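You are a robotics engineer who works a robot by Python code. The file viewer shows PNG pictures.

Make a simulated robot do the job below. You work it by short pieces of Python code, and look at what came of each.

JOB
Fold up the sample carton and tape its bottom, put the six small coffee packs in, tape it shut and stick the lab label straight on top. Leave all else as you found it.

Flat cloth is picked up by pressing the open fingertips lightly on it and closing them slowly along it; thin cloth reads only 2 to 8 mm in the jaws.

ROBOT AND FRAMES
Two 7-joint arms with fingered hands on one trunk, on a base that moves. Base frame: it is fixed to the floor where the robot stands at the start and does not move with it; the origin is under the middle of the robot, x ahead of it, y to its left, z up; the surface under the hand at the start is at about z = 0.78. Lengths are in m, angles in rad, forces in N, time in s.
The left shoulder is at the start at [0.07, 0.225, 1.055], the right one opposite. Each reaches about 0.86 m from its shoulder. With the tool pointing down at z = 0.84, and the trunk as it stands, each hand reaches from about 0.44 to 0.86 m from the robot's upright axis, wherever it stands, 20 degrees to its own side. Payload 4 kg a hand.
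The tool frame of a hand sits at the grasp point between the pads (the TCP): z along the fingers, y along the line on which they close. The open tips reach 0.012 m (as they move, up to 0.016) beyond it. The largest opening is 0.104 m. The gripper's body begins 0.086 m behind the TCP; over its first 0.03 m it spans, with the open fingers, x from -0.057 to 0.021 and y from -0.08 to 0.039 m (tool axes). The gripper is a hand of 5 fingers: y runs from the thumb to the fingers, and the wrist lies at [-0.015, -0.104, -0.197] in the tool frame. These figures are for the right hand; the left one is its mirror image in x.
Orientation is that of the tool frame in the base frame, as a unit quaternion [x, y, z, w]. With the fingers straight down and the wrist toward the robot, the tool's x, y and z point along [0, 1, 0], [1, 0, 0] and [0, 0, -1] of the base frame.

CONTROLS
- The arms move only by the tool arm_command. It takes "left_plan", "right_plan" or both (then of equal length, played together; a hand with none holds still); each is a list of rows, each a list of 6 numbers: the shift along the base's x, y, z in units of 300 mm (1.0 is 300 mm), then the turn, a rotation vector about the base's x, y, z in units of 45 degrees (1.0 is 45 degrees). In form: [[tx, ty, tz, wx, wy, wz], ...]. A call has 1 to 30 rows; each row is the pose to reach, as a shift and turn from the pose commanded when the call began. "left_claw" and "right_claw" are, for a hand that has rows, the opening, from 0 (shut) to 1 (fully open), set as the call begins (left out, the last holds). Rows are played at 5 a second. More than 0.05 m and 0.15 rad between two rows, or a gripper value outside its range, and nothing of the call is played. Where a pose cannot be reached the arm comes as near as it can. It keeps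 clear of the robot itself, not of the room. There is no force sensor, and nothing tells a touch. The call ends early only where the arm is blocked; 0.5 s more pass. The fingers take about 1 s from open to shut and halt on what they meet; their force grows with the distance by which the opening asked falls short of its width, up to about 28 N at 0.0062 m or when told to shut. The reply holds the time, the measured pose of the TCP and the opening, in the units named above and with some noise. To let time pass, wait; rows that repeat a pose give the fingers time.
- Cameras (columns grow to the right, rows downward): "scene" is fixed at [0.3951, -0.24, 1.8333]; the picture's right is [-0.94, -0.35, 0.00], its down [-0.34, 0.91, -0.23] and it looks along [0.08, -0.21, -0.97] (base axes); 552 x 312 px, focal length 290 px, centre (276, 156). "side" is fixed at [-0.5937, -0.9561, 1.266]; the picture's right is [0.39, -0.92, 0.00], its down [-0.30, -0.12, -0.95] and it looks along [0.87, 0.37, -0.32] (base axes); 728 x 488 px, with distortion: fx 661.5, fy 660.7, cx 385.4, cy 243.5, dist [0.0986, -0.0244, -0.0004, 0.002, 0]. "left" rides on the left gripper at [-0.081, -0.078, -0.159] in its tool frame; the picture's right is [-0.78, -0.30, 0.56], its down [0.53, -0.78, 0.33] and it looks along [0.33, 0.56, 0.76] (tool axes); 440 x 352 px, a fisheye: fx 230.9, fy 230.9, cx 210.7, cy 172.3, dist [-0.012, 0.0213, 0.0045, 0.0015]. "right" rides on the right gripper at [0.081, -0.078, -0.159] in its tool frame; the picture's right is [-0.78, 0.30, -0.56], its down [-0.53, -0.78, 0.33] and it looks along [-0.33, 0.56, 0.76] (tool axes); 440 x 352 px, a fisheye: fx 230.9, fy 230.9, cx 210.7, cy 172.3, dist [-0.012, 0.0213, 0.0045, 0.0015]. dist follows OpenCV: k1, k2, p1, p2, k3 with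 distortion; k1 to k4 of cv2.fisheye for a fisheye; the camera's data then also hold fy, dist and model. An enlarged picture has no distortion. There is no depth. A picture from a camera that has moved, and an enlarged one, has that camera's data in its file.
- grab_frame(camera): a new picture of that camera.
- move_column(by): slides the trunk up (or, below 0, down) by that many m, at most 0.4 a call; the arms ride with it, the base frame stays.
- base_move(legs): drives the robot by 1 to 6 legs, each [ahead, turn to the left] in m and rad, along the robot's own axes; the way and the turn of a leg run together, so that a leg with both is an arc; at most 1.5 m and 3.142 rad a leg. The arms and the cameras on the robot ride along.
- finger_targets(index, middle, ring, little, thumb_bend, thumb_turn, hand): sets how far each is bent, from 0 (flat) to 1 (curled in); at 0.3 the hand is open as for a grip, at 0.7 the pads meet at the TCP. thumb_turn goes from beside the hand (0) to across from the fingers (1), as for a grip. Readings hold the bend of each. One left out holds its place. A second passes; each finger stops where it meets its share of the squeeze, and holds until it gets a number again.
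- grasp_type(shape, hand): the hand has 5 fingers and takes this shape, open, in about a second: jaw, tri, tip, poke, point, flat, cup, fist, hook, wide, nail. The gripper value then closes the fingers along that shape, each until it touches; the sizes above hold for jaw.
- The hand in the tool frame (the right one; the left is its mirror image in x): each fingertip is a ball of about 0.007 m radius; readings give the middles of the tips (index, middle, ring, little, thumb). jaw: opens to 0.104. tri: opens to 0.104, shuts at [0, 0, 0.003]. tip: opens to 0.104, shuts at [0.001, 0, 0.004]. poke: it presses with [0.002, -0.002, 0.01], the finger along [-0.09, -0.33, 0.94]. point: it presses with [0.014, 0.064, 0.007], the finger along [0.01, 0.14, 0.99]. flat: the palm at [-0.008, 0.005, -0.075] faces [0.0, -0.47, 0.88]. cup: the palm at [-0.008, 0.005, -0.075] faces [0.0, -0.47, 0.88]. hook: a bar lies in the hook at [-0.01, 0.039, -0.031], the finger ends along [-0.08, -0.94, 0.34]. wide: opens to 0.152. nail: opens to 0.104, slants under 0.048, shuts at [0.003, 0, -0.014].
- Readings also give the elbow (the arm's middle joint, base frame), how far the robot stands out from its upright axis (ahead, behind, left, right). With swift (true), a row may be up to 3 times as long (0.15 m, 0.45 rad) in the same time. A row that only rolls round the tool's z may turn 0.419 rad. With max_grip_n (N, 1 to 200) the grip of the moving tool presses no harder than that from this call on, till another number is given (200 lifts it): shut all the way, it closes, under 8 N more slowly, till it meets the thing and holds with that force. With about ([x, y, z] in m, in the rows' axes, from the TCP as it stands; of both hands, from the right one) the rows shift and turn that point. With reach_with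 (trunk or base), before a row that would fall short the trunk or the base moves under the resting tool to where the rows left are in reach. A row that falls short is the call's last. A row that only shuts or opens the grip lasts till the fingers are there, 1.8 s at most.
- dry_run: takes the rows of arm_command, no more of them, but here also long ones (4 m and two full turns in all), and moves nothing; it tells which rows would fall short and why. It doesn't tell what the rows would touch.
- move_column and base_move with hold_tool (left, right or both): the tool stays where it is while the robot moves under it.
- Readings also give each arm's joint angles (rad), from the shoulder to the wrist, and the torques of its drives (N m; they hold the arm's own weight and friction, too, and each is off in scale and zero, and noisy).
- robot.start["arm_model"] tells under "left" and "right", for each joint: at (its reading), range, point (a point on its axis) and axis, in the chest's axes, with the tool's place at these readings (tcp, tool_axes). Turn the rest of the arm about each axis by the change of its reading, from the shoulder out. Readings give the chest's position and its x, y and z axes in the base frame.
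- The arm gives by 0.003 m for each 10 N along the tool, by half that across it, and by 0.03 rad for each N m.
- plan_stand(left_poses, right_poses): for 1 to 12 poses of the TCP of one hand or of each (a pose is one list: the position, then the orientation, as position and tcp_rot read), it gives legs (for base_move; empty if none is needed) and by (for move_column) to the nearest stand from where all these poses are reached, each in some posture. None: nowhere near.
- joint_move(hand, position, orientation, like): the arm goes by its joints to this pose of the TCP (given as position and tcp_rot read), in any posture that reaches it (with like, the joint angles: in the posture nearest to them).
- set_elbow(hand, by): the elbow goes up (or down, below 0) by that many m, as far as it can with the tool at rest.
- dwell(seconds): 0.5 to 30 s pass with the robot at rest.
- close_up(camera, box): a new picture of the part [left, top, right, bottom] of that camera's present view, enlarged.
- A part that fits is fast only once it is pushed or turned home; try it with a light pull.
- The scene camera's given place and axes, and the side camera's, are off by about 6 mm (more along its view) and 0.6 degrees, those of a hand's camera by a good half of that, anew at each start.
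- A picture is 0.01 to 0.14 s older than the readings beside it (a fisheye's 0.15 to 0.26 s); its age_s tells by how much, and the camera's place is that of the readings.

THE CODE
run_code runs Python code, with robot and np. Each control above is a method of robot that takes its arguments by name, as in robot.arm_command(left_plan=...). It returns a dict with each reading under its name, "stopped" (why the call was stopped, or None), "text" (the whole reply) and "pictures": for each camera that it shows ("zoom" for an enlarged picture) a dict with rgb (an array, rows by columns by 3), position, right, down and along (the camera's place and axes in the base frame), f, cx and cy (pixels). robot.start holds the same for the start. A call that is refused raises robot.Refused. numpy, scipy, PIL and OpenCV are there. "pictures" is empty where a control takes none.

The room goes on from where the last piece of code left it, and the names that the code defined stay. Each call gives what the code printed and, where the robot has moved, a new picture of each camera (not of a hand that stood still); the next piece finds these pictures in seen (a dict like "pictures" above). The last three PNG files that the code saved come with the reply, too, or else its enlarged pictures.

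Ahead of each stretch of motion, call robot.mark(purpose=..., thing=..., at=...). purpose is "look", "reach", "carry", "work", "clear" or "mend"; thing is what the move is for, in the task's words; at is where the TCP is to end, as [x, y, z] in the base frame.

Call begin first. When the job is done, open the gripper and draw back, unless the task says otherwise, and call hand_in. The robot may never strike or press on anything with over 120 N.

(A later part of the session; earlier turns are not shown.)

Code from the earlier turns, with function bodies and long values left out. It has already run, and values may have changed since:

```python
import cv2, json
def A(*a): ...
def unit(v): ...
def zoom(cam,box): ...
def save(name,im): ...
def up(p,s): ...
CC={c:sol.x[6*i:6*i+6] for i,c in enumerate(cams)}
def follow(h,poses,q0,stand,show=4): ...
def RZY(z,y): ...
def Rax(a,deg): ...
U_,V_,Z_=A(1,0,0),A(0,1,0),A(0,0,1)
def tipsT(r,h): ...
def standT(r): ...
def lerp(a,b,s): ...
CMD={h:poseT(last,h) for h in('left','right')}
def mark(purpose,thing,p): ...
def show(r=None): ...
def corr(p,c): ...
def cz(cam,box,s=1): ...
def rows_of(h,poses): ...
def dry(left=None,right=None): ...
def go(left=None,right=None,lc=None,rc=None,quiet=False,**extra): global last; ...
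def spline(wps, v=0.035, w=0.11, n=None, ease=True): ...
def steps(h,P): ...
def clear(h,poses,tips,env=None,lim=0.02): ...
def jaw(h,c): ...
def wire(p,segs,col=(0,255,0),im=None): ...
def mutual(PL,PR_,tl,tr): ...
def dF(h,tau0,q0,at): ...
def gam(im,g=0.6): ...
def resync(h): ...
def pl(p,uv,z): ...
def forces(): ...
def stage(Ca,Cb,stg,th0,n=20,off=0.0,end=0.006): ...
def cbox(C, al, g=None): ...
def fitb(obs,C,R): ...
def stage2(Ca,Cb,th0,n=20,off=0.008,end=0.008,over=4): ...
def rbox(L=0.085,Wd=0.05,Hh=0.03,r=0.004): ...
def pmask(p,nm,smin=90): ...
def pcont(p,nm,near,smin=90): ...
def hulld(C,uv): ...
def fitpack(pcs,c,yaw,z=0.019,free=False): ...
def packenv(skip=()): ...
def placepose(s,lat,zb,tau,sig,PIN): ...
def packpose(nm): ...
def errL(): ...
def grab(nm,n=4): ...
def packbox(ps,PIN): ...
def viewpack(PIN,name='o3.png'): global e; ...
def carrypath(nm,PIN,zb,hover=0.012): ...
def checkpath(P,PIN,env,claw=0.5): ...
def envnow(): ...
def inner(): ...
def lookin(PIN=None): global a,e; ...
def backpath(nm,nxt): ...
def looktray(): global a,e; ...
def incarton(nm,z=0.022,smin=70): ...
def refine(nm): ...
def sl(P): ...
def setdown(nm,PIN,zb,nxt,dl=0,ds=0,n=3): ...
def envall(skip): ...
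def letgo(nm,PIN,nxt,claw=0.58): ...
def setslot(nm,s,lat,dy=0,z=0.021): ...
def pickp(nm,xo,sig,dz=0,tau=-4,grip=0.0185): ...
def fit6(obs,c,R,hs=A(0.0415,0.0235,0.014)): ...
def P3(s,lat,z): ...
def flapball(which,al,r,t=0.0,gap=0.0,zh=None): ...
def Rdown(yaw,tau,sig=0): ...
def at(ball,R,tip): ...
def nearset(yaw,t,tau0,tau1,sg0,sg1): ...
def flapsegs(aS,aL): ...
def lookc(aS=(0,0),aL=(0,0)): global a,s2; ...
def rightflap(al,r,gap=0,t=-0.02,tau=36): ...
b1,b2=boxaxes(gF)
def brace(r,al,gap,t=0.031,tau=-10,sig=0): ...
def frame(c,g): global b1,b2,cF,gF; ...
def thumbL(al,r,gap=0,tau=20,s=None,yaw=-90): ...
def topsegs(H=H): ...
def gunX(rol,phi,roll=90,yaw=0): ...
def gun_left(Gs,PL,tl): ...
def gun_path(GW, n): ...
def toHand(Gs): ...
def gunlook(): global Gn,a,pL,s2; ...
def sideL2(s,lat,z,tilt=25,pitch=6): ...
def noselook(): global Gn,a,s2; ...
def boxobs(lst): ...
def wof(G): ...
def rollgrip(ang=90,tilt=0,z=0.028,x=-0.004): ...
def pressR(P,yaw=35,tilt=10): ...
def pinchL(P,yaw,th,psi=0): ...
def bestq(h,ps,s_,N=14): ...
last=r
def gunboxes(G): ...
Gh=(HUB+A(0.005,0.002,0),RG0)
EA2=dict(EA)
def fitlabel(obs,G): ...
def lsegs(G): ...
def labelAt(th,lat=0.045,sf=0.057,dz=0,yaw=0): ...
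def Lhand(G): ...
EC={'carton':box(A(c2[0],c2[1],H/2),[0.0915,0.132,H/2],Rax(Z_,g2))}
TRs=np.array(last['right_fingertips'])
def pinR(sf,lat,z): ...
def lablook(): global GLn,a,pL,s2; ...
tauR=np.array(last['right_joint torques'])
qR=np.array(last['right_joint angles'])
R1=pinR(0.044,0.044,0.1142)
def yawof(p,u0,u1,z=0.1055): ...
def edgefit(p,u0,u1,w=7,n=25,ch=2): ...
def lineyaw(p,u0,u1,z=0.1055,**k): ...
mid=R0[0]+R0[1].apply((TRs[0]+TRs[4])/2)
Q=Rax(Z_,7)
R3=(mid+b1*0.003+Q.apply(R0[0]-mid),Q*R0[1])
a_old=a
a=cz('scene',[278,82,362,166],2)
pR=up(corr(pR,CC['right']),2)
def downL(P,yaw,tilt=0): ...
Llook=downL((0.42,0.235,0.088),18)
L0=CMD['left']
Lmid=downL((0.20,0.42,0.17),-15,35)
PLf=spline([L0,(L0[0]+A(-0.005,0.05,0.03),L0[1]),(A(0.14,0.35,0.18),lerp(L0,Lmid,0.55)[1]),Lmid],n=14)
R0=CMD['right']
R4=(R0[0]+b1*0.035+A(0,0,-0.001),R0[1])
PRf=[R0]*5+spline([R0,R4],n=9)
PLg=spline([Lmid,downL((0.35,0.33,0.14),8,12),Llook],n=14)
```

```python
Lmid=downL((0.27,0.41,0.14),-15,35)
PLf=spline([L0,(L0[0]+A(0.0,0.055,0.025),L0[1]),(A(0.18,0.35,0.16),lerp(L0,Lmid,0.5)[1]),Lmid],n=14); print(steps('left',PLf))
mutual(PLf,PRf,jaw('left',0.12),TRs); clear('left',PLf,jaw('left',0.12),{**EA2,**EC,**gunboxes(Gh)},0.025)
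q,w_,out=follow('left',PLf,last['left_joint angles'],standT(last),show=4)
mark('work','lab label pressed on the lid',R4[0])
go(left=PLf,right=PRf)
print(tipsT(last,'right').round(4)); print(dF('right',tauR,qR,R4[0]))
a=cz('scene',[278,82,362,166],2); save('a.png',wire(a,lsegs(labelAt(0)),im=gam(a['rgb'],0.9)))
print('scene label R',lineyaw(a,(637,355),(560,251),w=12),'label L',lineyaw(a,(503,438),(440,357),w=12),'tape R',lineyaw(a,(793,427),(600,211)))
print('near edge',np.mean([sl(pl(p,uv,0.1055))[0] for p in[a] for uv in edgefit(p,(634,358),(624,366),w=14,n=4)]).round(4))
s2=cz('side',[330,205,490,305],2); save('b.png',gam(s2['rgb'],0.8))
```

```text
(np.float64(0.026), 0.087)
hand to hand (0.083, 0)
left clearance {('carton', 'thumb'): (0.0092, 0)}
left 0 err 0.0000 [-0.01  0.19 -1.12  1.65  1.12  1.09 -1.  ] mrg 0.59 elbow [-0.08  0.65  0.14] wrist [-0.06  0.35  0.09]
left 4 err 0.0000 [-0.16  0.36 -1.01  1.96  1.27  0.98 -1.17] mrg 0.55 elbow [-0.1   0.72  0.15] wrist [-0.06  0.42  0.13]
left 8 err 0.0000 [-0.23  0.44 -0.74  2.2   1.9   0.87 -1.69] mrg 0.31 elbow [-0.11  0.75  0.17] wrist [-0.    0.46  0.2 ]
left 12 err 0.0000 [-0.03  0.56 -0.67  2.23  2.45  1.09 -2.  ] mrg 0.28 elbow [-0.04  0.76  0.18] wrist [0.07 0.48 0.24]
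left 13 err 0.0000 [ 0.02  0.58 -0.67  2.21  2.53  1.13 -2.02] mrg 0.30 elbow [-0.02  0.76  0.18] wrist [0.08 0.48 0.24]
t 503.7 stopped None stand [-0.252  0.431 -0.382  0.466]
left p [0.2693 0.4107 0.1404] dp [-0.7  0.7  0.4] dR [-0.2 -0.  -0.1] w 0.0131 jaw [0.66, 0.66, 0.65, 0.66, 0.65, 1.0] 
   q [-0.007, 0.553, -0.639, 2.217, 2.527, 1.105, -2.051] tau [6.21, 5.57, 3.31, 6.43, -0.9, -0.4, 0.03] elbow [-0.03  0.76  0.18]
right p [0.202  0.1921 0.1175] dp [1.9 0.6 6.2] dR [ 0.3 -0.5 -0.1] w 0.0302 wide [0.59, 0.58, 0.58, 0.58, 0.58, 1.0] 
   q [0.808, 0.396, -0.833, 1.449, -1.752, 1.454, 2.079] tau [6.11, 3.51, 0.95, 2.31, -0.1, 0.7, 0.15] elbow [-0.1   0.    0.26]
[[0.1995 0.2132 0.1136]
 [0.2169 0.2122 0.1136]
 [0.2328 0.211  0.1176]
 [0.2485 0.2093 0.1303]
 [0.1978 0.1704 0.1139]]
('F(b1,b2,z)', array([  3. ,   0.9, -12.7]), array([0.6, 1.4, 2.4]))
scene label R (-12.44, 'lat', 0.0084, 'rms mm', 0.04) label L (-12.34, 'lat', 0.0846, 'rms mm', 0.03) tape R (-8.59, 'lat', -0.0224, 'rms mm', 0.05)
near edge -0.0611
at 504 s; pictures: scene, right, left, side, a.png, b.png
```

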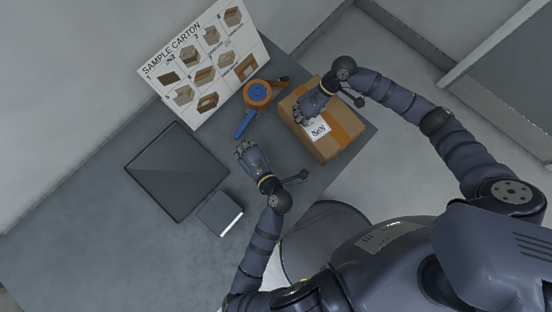

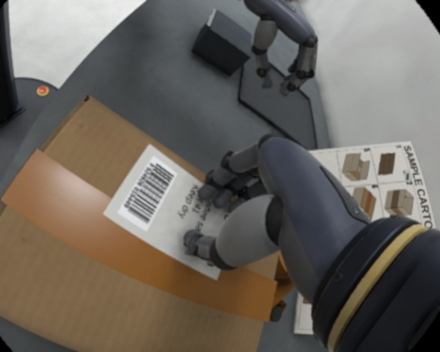

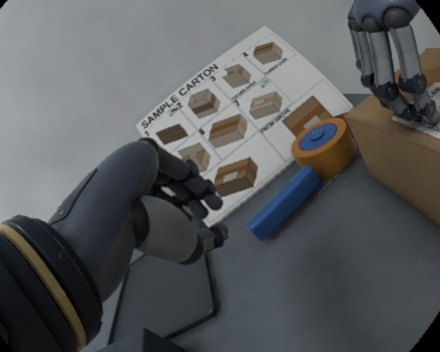

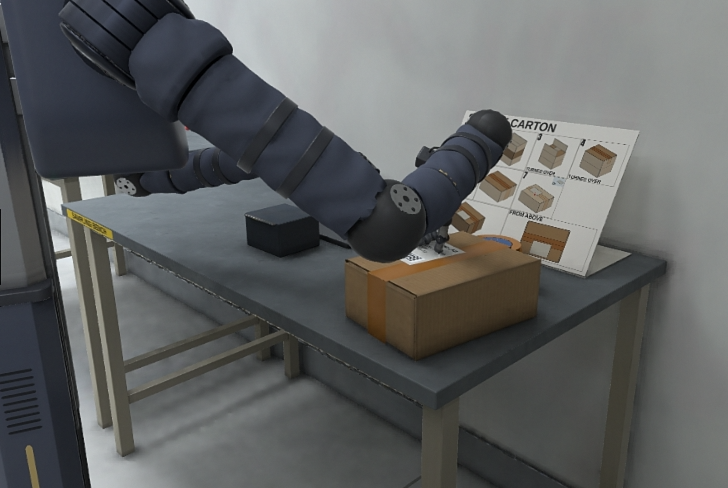

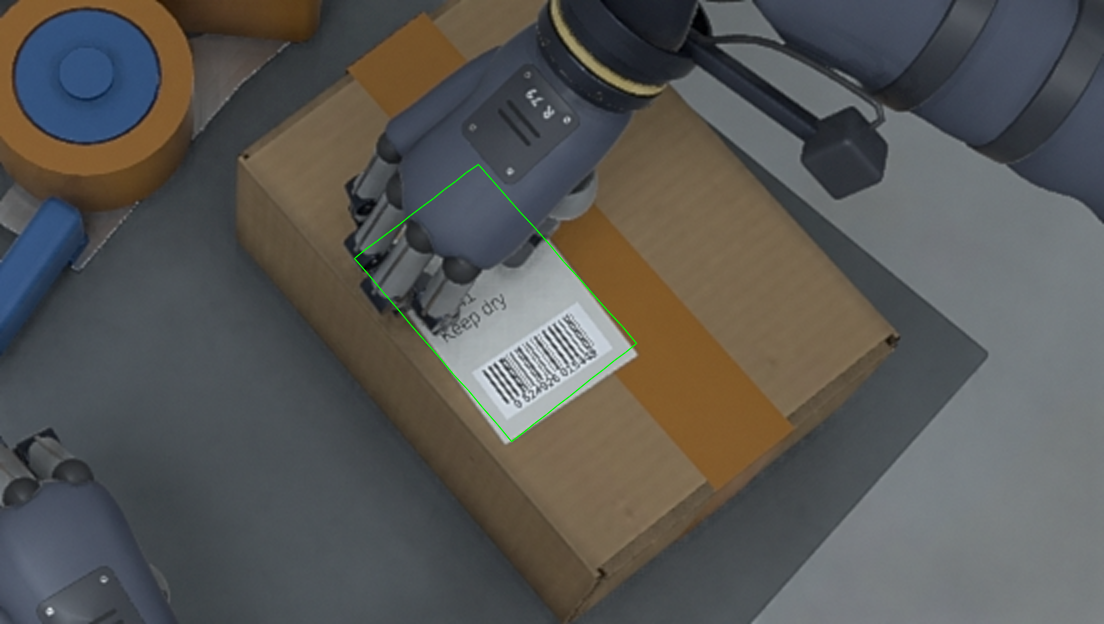

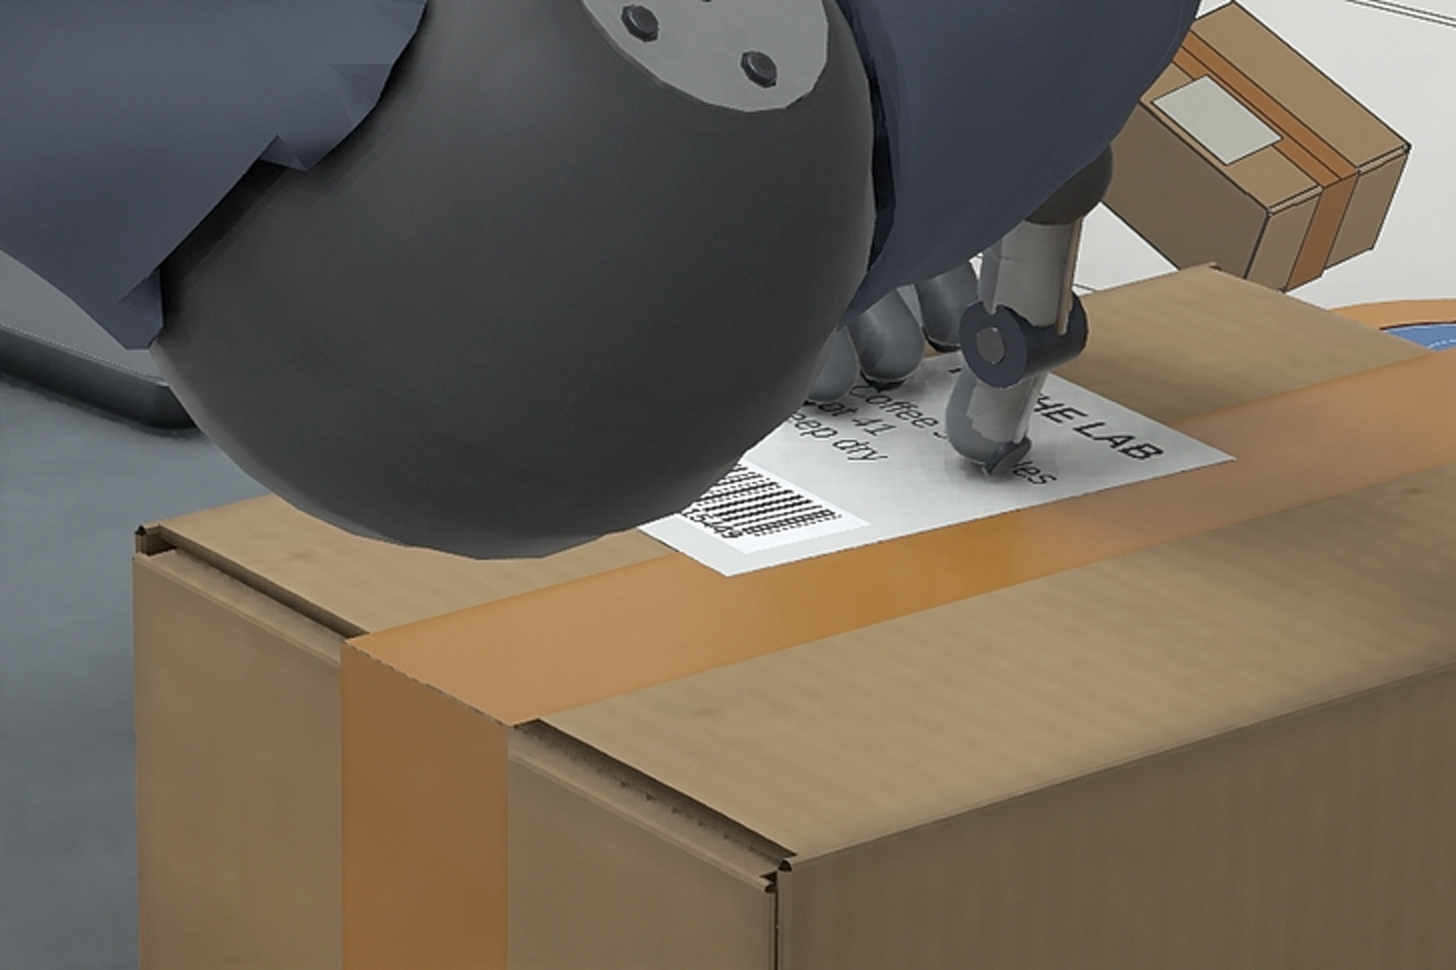

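```python
a=cz('scene',[278,82,362,166]); b=cz('side',[330,205,490,305])
show()
print([ (sl(t), round(t[2],4)) for t in tipsT(last,'right')])
```

```text
t 503.7 stopped None stand [-0.252  0.431 -0.382  0.466]
left p [0.2693 0.4107 0.1404] dp [-0.7  0.7  0.4] dR [-0.2 -0.  -0.1] w 0.0131 jaw [0.66, 0.66, 0.65, 0.66, 0.65, 1.0] 
   q [-0.007, 0.553, -0.639, 2.217, 2.527, 1.105, -2.051] tau [6.21, 5.57, 3.31, 6.43, -0.9, -0.4, 0.03] elbow [-0.03  0.76  0.18]
right p [0.202  0.1921 0.1175] dp [1.9 0.6 6.2] dR [ 0.3 -0.5 -0.1] w 0.0302 wide [0.59, 0.58, 0.58, 0.58, 0.58, 1.0] 
   q [0.808, 0.396, -0.833, 1.449, -1.752, 1.454, 2.079] tau [6.11, 3.51, 0.95, 2.31, -0.1, 0.7, 0.15] elbow [-0.1   0.    0.26]
[((0.0056, 0.066), np.float64(0.1136)), ((0.0229, 0.0675), np.float64(0.1136)), ((0.0389, 0.0687), np.float64(0.1176)), ((0.0546, 0.0693), np.float64(0.1303)), ((0.0102, 0.0235), np.float64(0.1139))]
at 504 s; pictures: 897_zoom.png, 898_zoom.png
```

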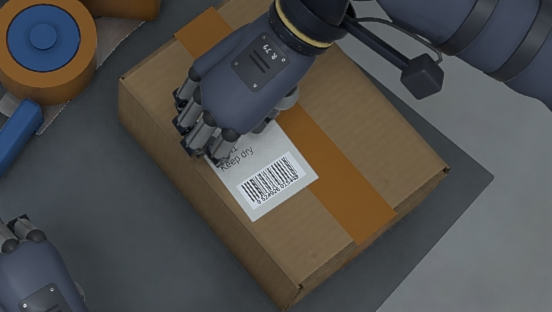

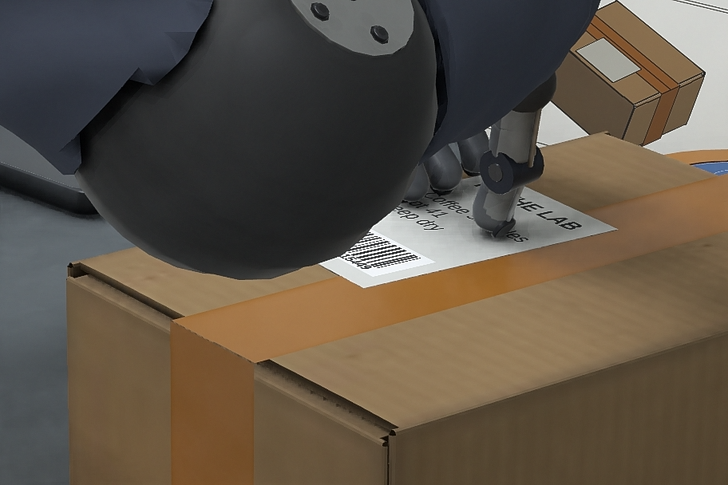

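```python
p0,R0=CMD['right']
Pr=[(p0+b1*0.053*s,R0) for s in (0.12,0.3,0.5,0.7,0.88,1.0)]
pe=Pr[-1][0]
Rout=(A(0.15,0.0,0.24),Rax(Z_,8)*R0)
Pw=spline([(pe,R0),(pe+Z_*0.04,R0),(pe+Z_*0.10+A(0,-0.06,0),R0),Rout],n=10)
print(steps('right',Pr)); dry(right=Pr+Pw)
print(sl(pe))
```

```text
(np.float64(0.0106), 0.0)
every row is in reach
right fingertips at the last pose, as now bent (base frame): [[0.297, -0.754, 1.016], [0.312, -0.76, 1.016], [0.328, -0.766, 1.02], [0.343, -0.77, 1.032], [0.284, -0.795, 1.017]]
(-0.0436, 0.0446)
at 504 s; pictures: scene, side
```

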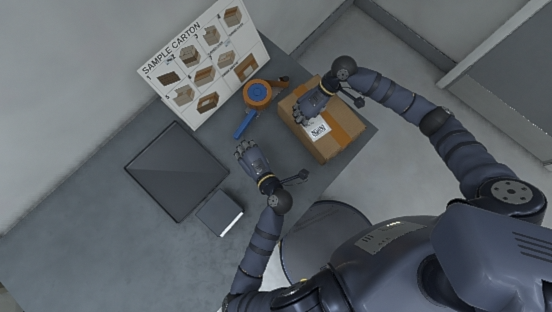

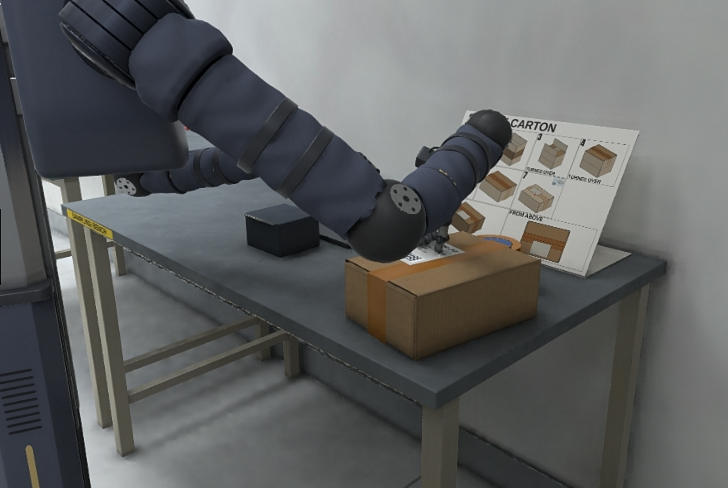

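```python
mark('work','lab label',pe)
ok=go(right=Pr,quiet=True)
print(ok); show()
if ok:
    mark('clear','lab label',Rout[0])
    ok=go(right=Pw[:3],quiet=True) and go(right=Pw[3:],rc=0.6)
a=cz('scene',[278,82,362,166]); b=cz('side',[330,205,490,305])
```

```text
True
t 505.3 stopped None stand [-0.252  0.431 -0.382  0.466]
left p [0.2691 0.4103 0.1407] dp [-0.9  0.3  0.7] dR [-0.2 -0.1 -0. ] w 0.0131 jaw [0.66, 0.66, 0.65, 0.66, 0.65, 1.0] 
   q [-0.009, 0.553, -0.641, 2.217, 2.525, 1.105, -2.049] tau [6.27, 5.67, 3.6, 6.27, -0.87, -0.39, -0.04] elbow [-0.03  0.76  0.18]
right p [0.1493 0.1998 0.1175] dp [1.7 0.6 6.2] dR [ 0.2 -0.6 -0.1] w 0.0312 wide [0.58, 0.58, 0.58, 0.58, 0.58, 1.0] 
   q [0.709, 0.506, -0.829, 1.686, -1.761, 1.436, 2.182] tau [6.65, 3.81, 2.5, 2.4, 0.3, 0.49, 0.15] elbow [-0.14 -0.02  0.25]
t 508.5 stopped None stand [-0.253  0.431 -0.382  0.466]
left p [0.2695 0.4105 0.1407] dp [-0.5  0.5  0.7] dR [-0.2 -0.1 -0. ] w 0.0131 jaw [0.66, 0.66, 0.65, 0.66, 0.65, 1.0] 
   q [-0.009, 0.553, -0.641, 2.218, 2.525, 1.107, -2.049] tau [6.49, 5.44, 3.39, 6.2, -0.9, -0.35, -0.02] elbow [-0.03  0.76  0.18]
right p [0.1497 0.0017 0.2407] dp [-0.3  1.7  0.7] dR [ 0.1 -0.3 -0.1] w 0.0936 wide [0.35, 0.35, 0.35, 0.37, 0.33, 0.98] 
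   q [1.061, 0.738, -0.782, 1.342, -1.384, 1.791, 1.77] tau [11.85, 5.6, 8.33, 2.97, 0.66, -0.11, 0.12] elbow [-0.14 -0.08  0.35]
at 509 s; pictures: scene, right, side, 904_zoom.png, 905_zoom.png
```

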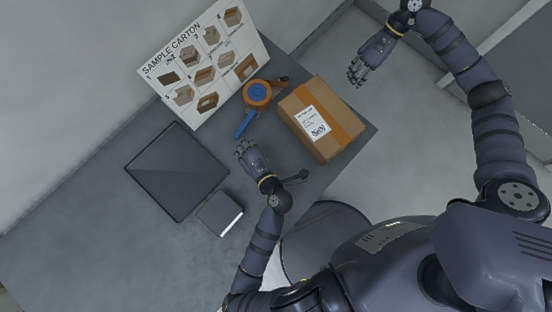

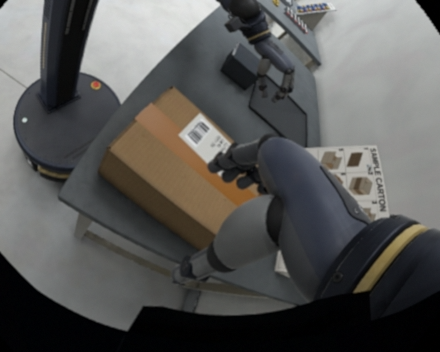

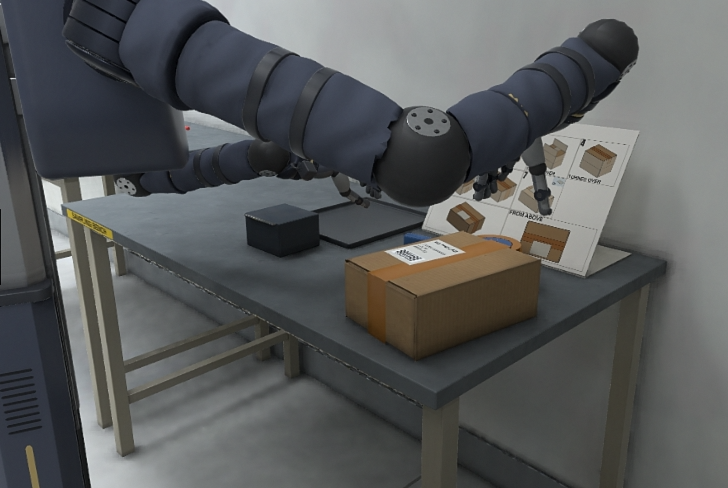

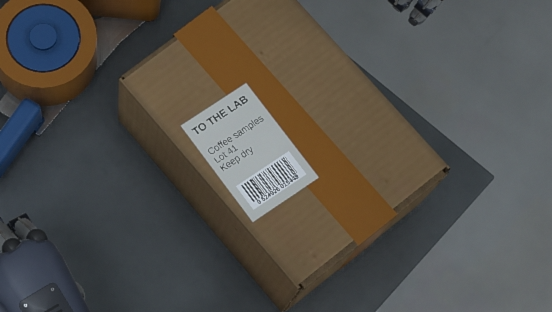

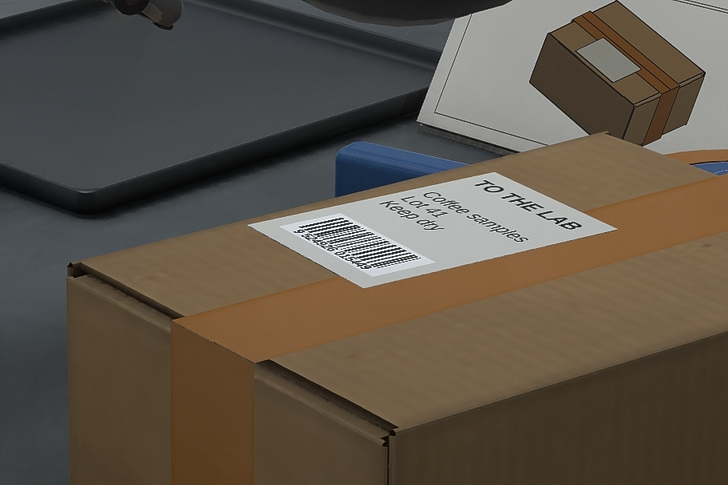

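```python
a=zoom('scene',[130,0,280,135])
b=zoom('scene',[215,40,275,100])
c=zoom('side',[490,190,600,290])
```

```text
at 509 s; pictures: 907_zoom.png, 908_zoom.png, 909_zoom.png
```

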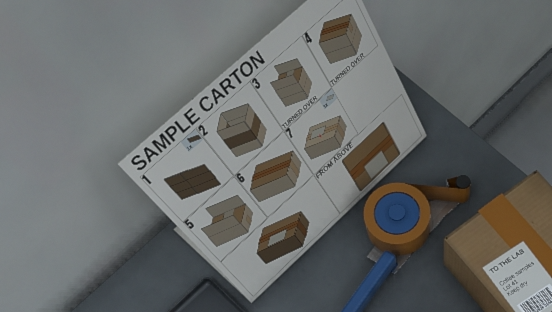

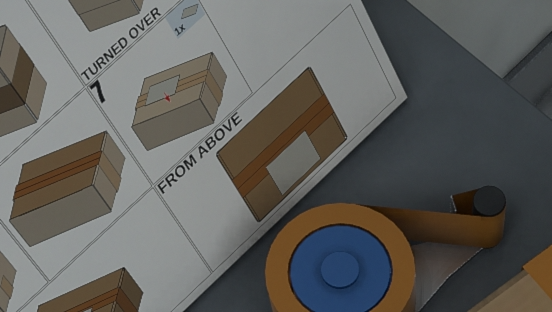

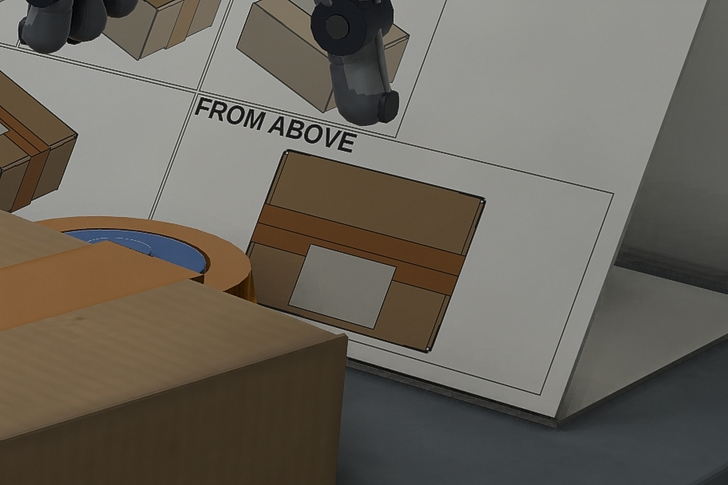

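```python
Llook=downL((0.42,0.235,0.088),18)
PLg=spline([CMD['left'],downL((0.35,0.33,0.14),8,12),Llook],n=14)
print(steps('left',PLg)); dry(left=PLg)
env=dict(EA2); 
print(type(EC), type(gunboxes(Gh)), list(EA2.keys()))
```

```text
(np.float64(0.0238), 0.085)
every row is in reach
left fingertips at the last pose, as now bent (base frame): [[0.644, -0.667, 0.865], [0.645, -0.65, 0.866], [0.648, -0.633, 0.867], [0.651, -0.619, 0.88], [0.618, -0.659, 0.865]]
<class 'dict'> <class 'dict'> ['disp', 'label', 'card', 'tray', 'carton', 'column', 'chest']
at 509 s; pictures: scene, side
```

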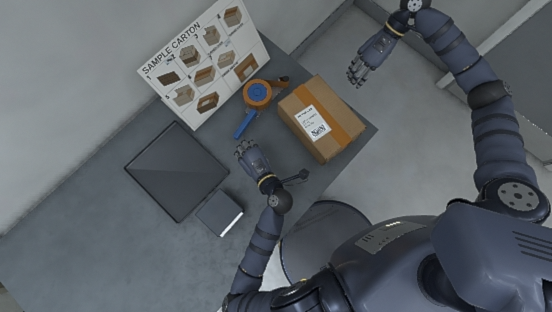

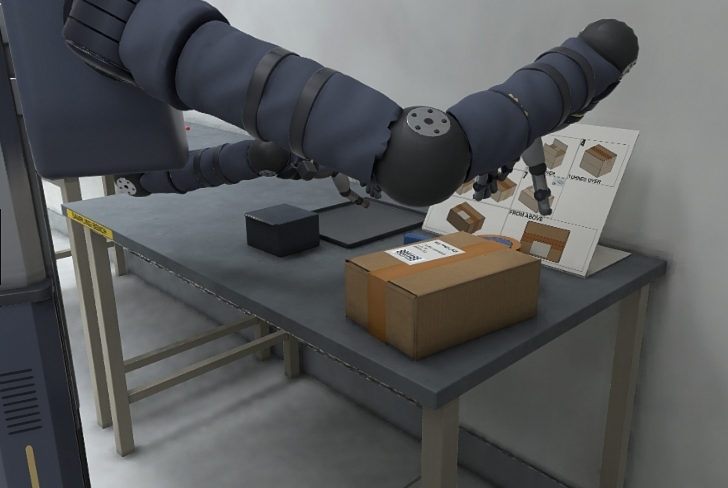

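```python
env={k:v for k,v in EA2.items() if k not in('carton','label')}; env.update(EC); env.update(gunboxes(Gh))
clear('left',PLg,jaw('left',0.11),env,0.03)
```

```text
left clearance {('roll', 'f0'): (0.0211, 13), ('roll', 'f1'): (0.021, 13), ('roll', 'f2'): (0.0249, 13), ('roll', 'thumb'): (0.022, 13)}
at 509 s; pictures: none, as the robot has not moved
```

```python
mark('look','tape on the far wall of the carton',Llook[0])
ok=go(left=PLg)
z=zoom('left',[290,270,400,352])
```

```text
t 511.8 stopped None stand [-0.253  0.43  -0.382  0.465]
left p [0.4192 0.2343 0.0871] dp [-0.8 -0.7 -0.9] dR [ 0.3  0.  -0.3] w 0.0131 jaw [0.66, 0.66, 0.65, 0.66, 0.65, 1.0] 
   q [0.897, -0.169, -0.555, 0.798, 2.864, 1.428, -1.92] tau [17.95, -0.63, 1.61, 6.32, -0.8, 0.01, 0.05] elbow [0.12 0.45 0.28]
right p [0.1497 0.0006 0.2398] dp [-0.3  0.6 -0.2] dR [ 0.1 -0.3 -0.1] w 0.0935 wide [0.35, 0.35, 0.35, 0.36, 0.33, 0.98] 
   q [1.061, 0.738, -0.782, 1.344, -1.386, 1.791, 1.772] tau [11.59, 4.35, 8.27, 2.4, 0.81, -0.06, 0.04] elbow [-0.14 -0.08  0.35]
at 512 s; pictures: scene, left, side, 913_zoom.png
```

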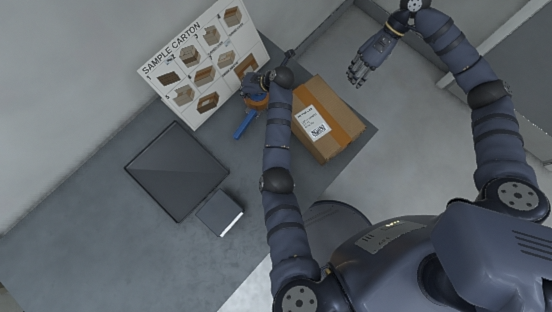

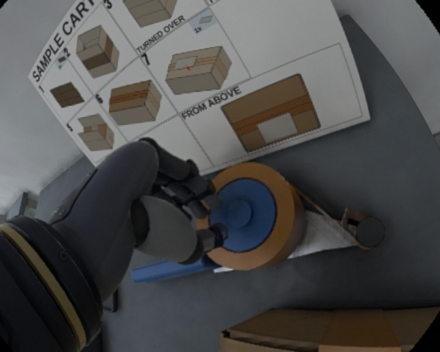

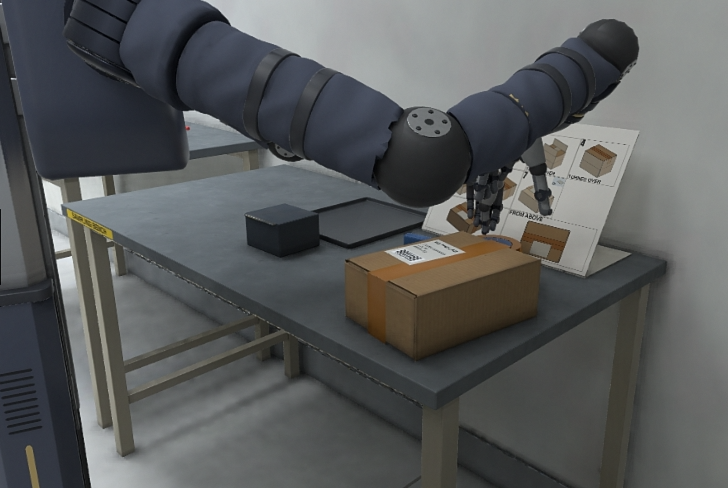

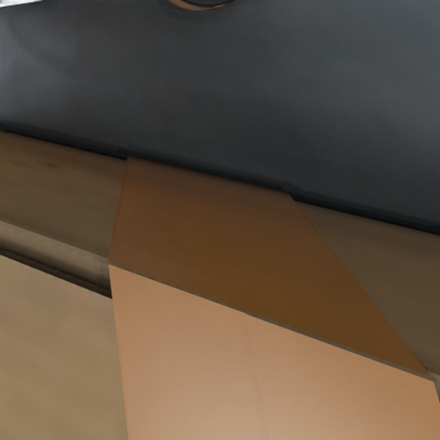

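```python
z1=zoom('left',[315,298,385,345])
save('fw.png',gam(up(z1,2)['rgb']))
print(z1['rgb'].shape)
```

```text
(440, 440, 3)
at 512 s; pictures: fw.png
```

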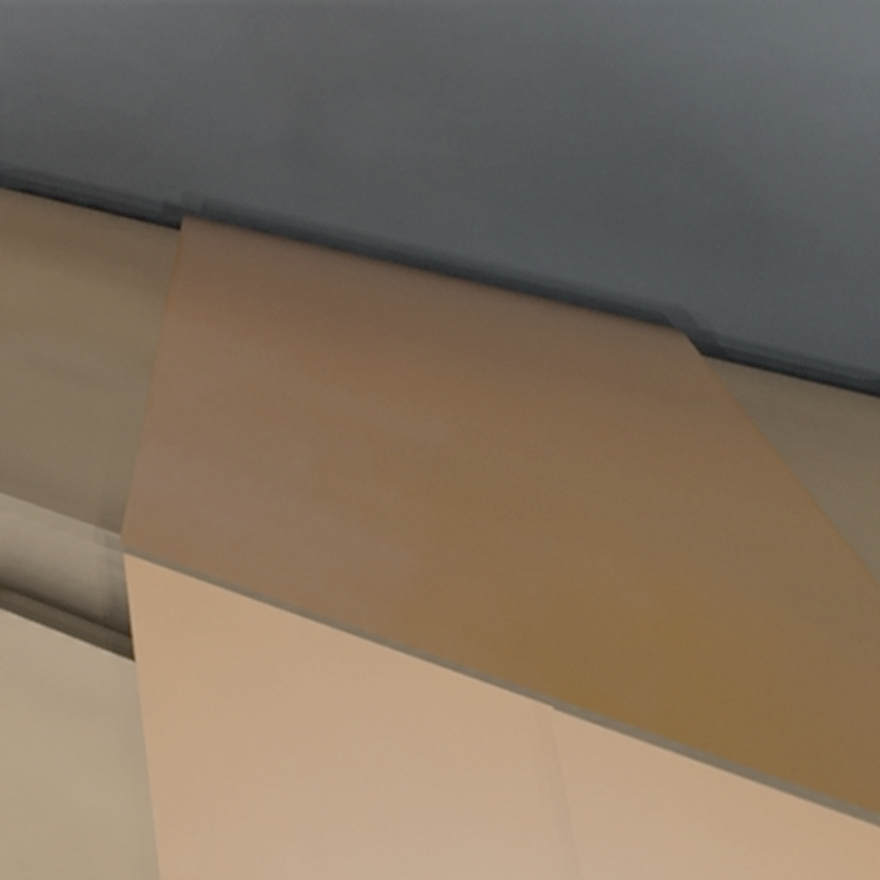

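```python
Lout=downL((0.22,0.46,0.23),-10,25)
PLb=spline([CMD['left'],downL((0.385,0.28,0.15),12,6),Lout],n=13)
print(steps('left',PLb)); dry(left=PLb)
clear('left',PLb,jaw('left',1.0),env,0.035)
clear('left',PLb,jaw('left',0.11),env,0.035)
```

```text
(np.float64(0.0317), 0.063)
left hand would fall short: row 12, 13 (row 12: joint 4 at its end (1 is at the shoulder); short by 0.007 m and 0.017 rad; the last pose is in reach with the trunk moved by 0.05 m; with reach_with the robot looks for a place from which the rows are in reach)
left fingertips at the last pose, as now bent (base frame): [[0.54, -0.388, 1.012], [0.548, -0.373, 1.013], [0.558, -0.359, 1.016], [0.563, -0.346, 1.028], [0.522, -0.37, 1.002]]
left clearance {('carton', 'thumb'): (0.0221, 0)}
left clearance {}
at 512 s; pictures: scene, side
```

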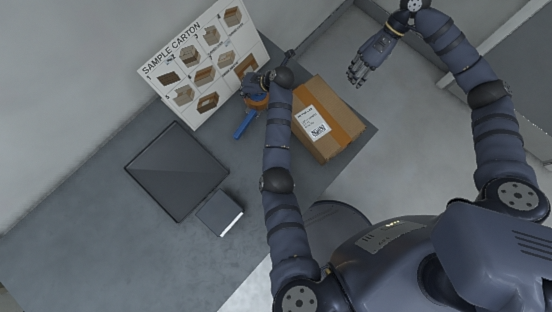

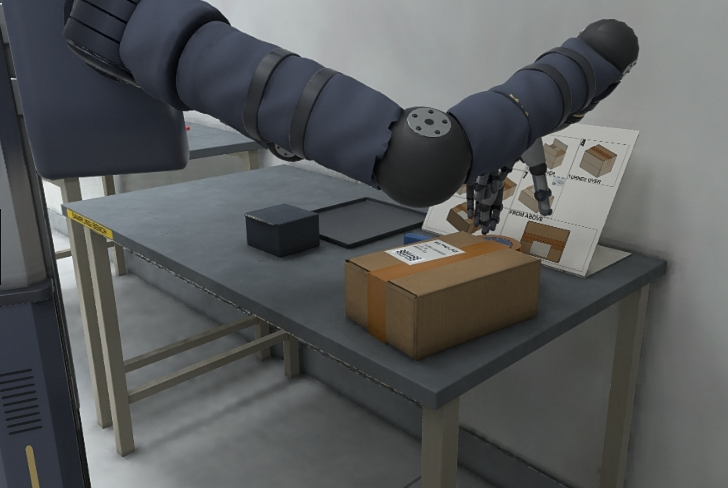

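```python
Lout=downL((0.27,0.47,0.23),0,20)
PLb=spline([CMD['left'],downL((0.385,0.28,0.15),12,6),Lout],n=12)
print(steps('left',PLb))
t=robot.dry_run(left_plan=rows_of('left',PLb))['text']; print(t)
if 'every row is in reach' in t:
    mark('clear','carton',Lout[0])
    ok=go(left=PLb,lc=1.0)
a=zoom('scene',[220,50,390,175]); b=zoom('side',[330,200,570,375])
```

```text
(np.float64(0.0322), 0.047)
every row is in reach
left fingertips at the last pose, as now bent (base frame): [[0.592, -0.397, 1.011], [0.598, -0.38, 1.012], [0.605, -0.365, 1.014], [0.608, -0.351, 1.027], [0.571, -0.381, 1.003]]
t 514.7 stopped None stand [-0.253  0.431 -0.382  0.465]
left p [0.2699 0.4699 0.2292] dp [-0.1 -0.1 -0.8] dR [ 0.2 -0.1 -0.2] w 0.0948 jaw [0.31, 0.3, 0.3, 0.33, 0.36, 0.98] 
   q [0.154, 0.262, -0.309, 2.435, 2.798, 1.717, -2.559] tau [7.07, 4.18, 1.58, 4.76, -0.67, -0.84, -0.03] elbow [-0.01  0.66  0.15]
right p [0.149  0.0018 0.2416] dp [-1.   1.8  1.6] dR [ 0.1 -0.3 -0.1] w 0.0934 wide [0.35, 0.35, 0.35, 0.36, 0.33, 0.98] 
   q [1.061, 0.738, -0.78, 1.344, -1.386, 1.792, 1.772] tau [11.86, 5.75, 8.12, 2.95, 0.69, -0.13, 0.07] elbow [-0.14 -0.09  0.36]
at 515 s; pictures: scene, left, side, 920_zoom.png, 921_zoom.png
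```

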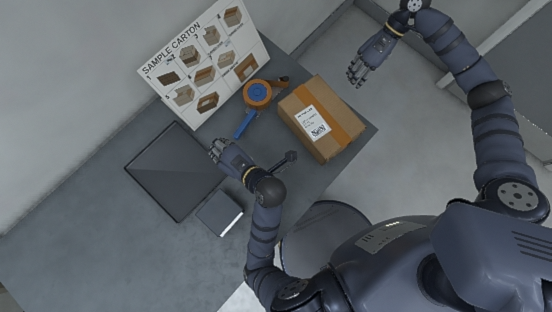

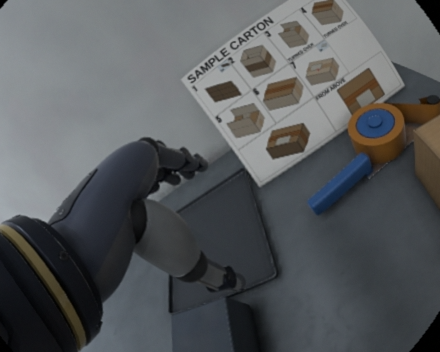

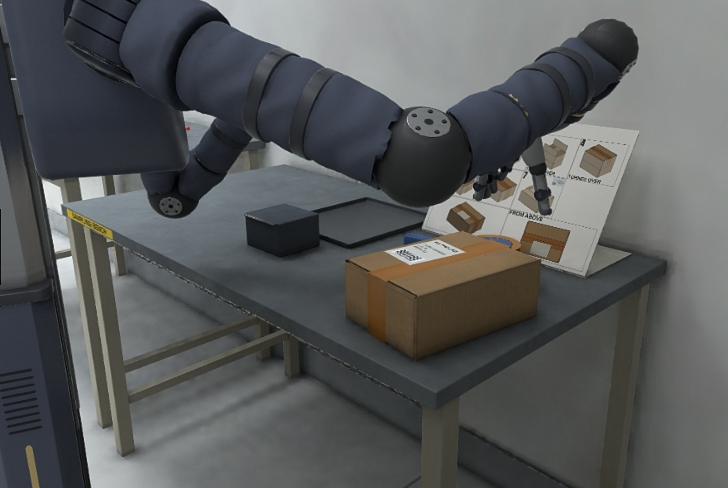

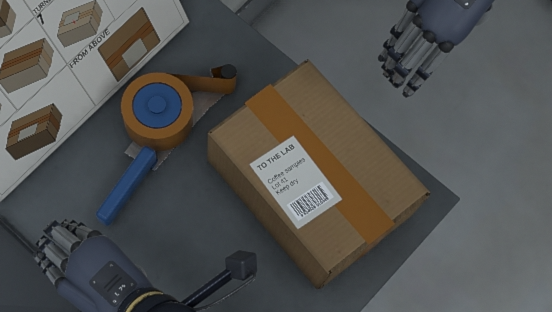

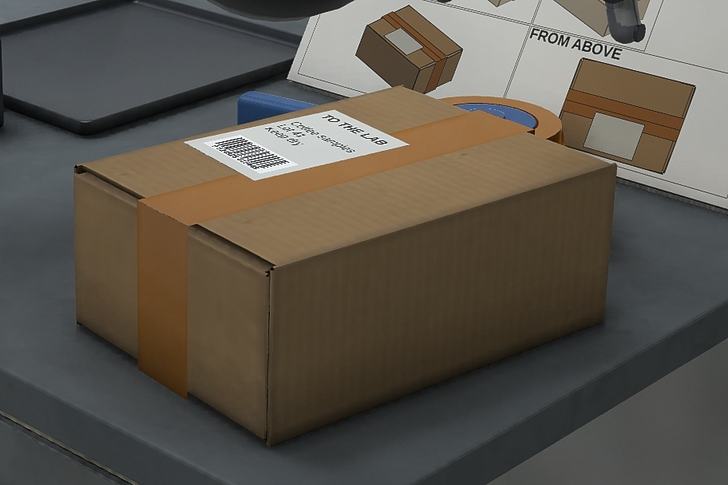

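```python
s0=robot.start['pictures']['scene']['rgb']; s1=robot.grab_frame(camera='scene')['pictures']['scene']['rgb']
cr=lambda im: cv2.resize(im[0:260,100:400],None,fx=2.4,fy=2.4,interpolation=cv2.INTER_CUBIC)
save('cmp.png',gam(np.hstack([cr(s0),cr(s1)]),0.8))
d0=robot.start['pictures']['side']['rgb']; d1=robot.grab_frame(camera='side')['pictures']['side']['rgb']
save('cmp2.png',np.hstack([d0,d1]))
```

```text
at 517 s; pictures: cmp.png, cmp2.png
```

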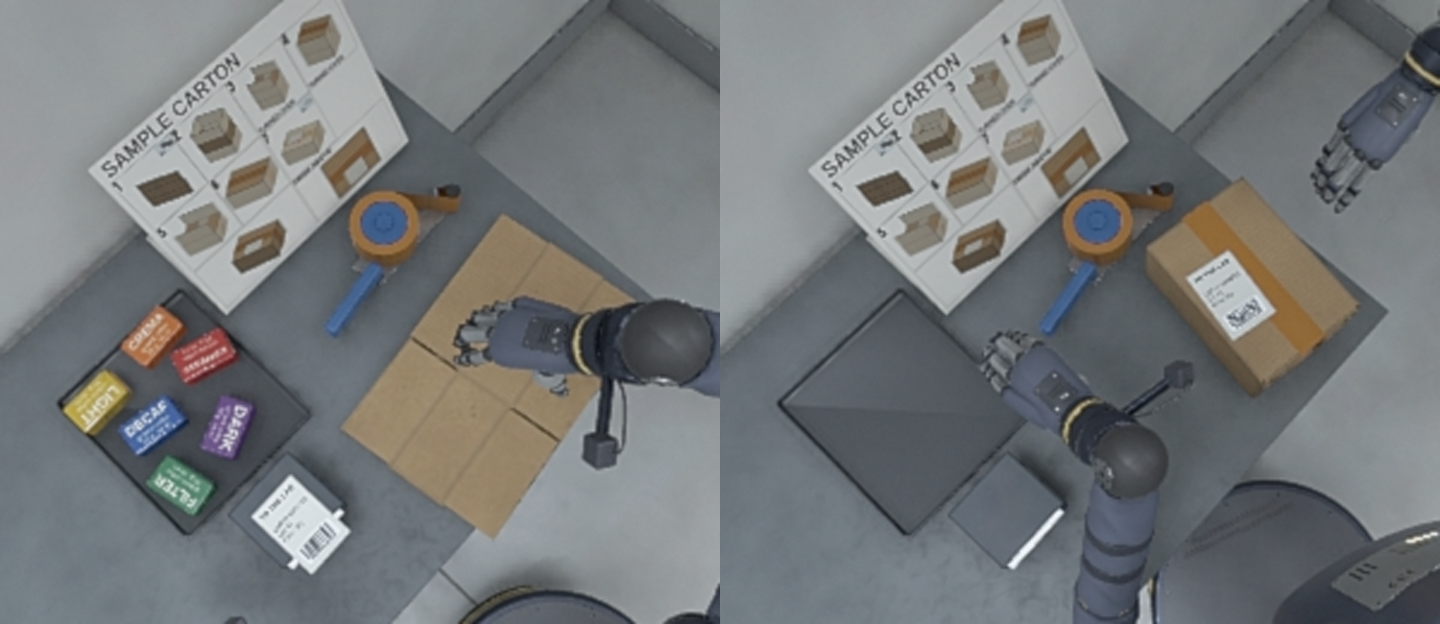

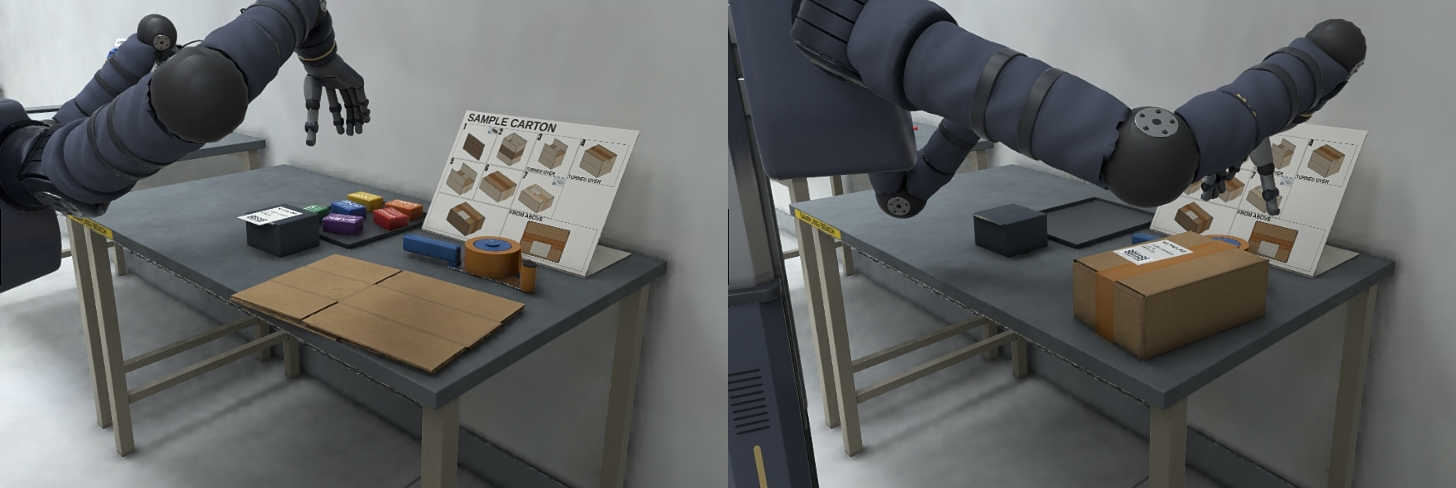

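Request:
hand_in()

```text
Handed in.
```

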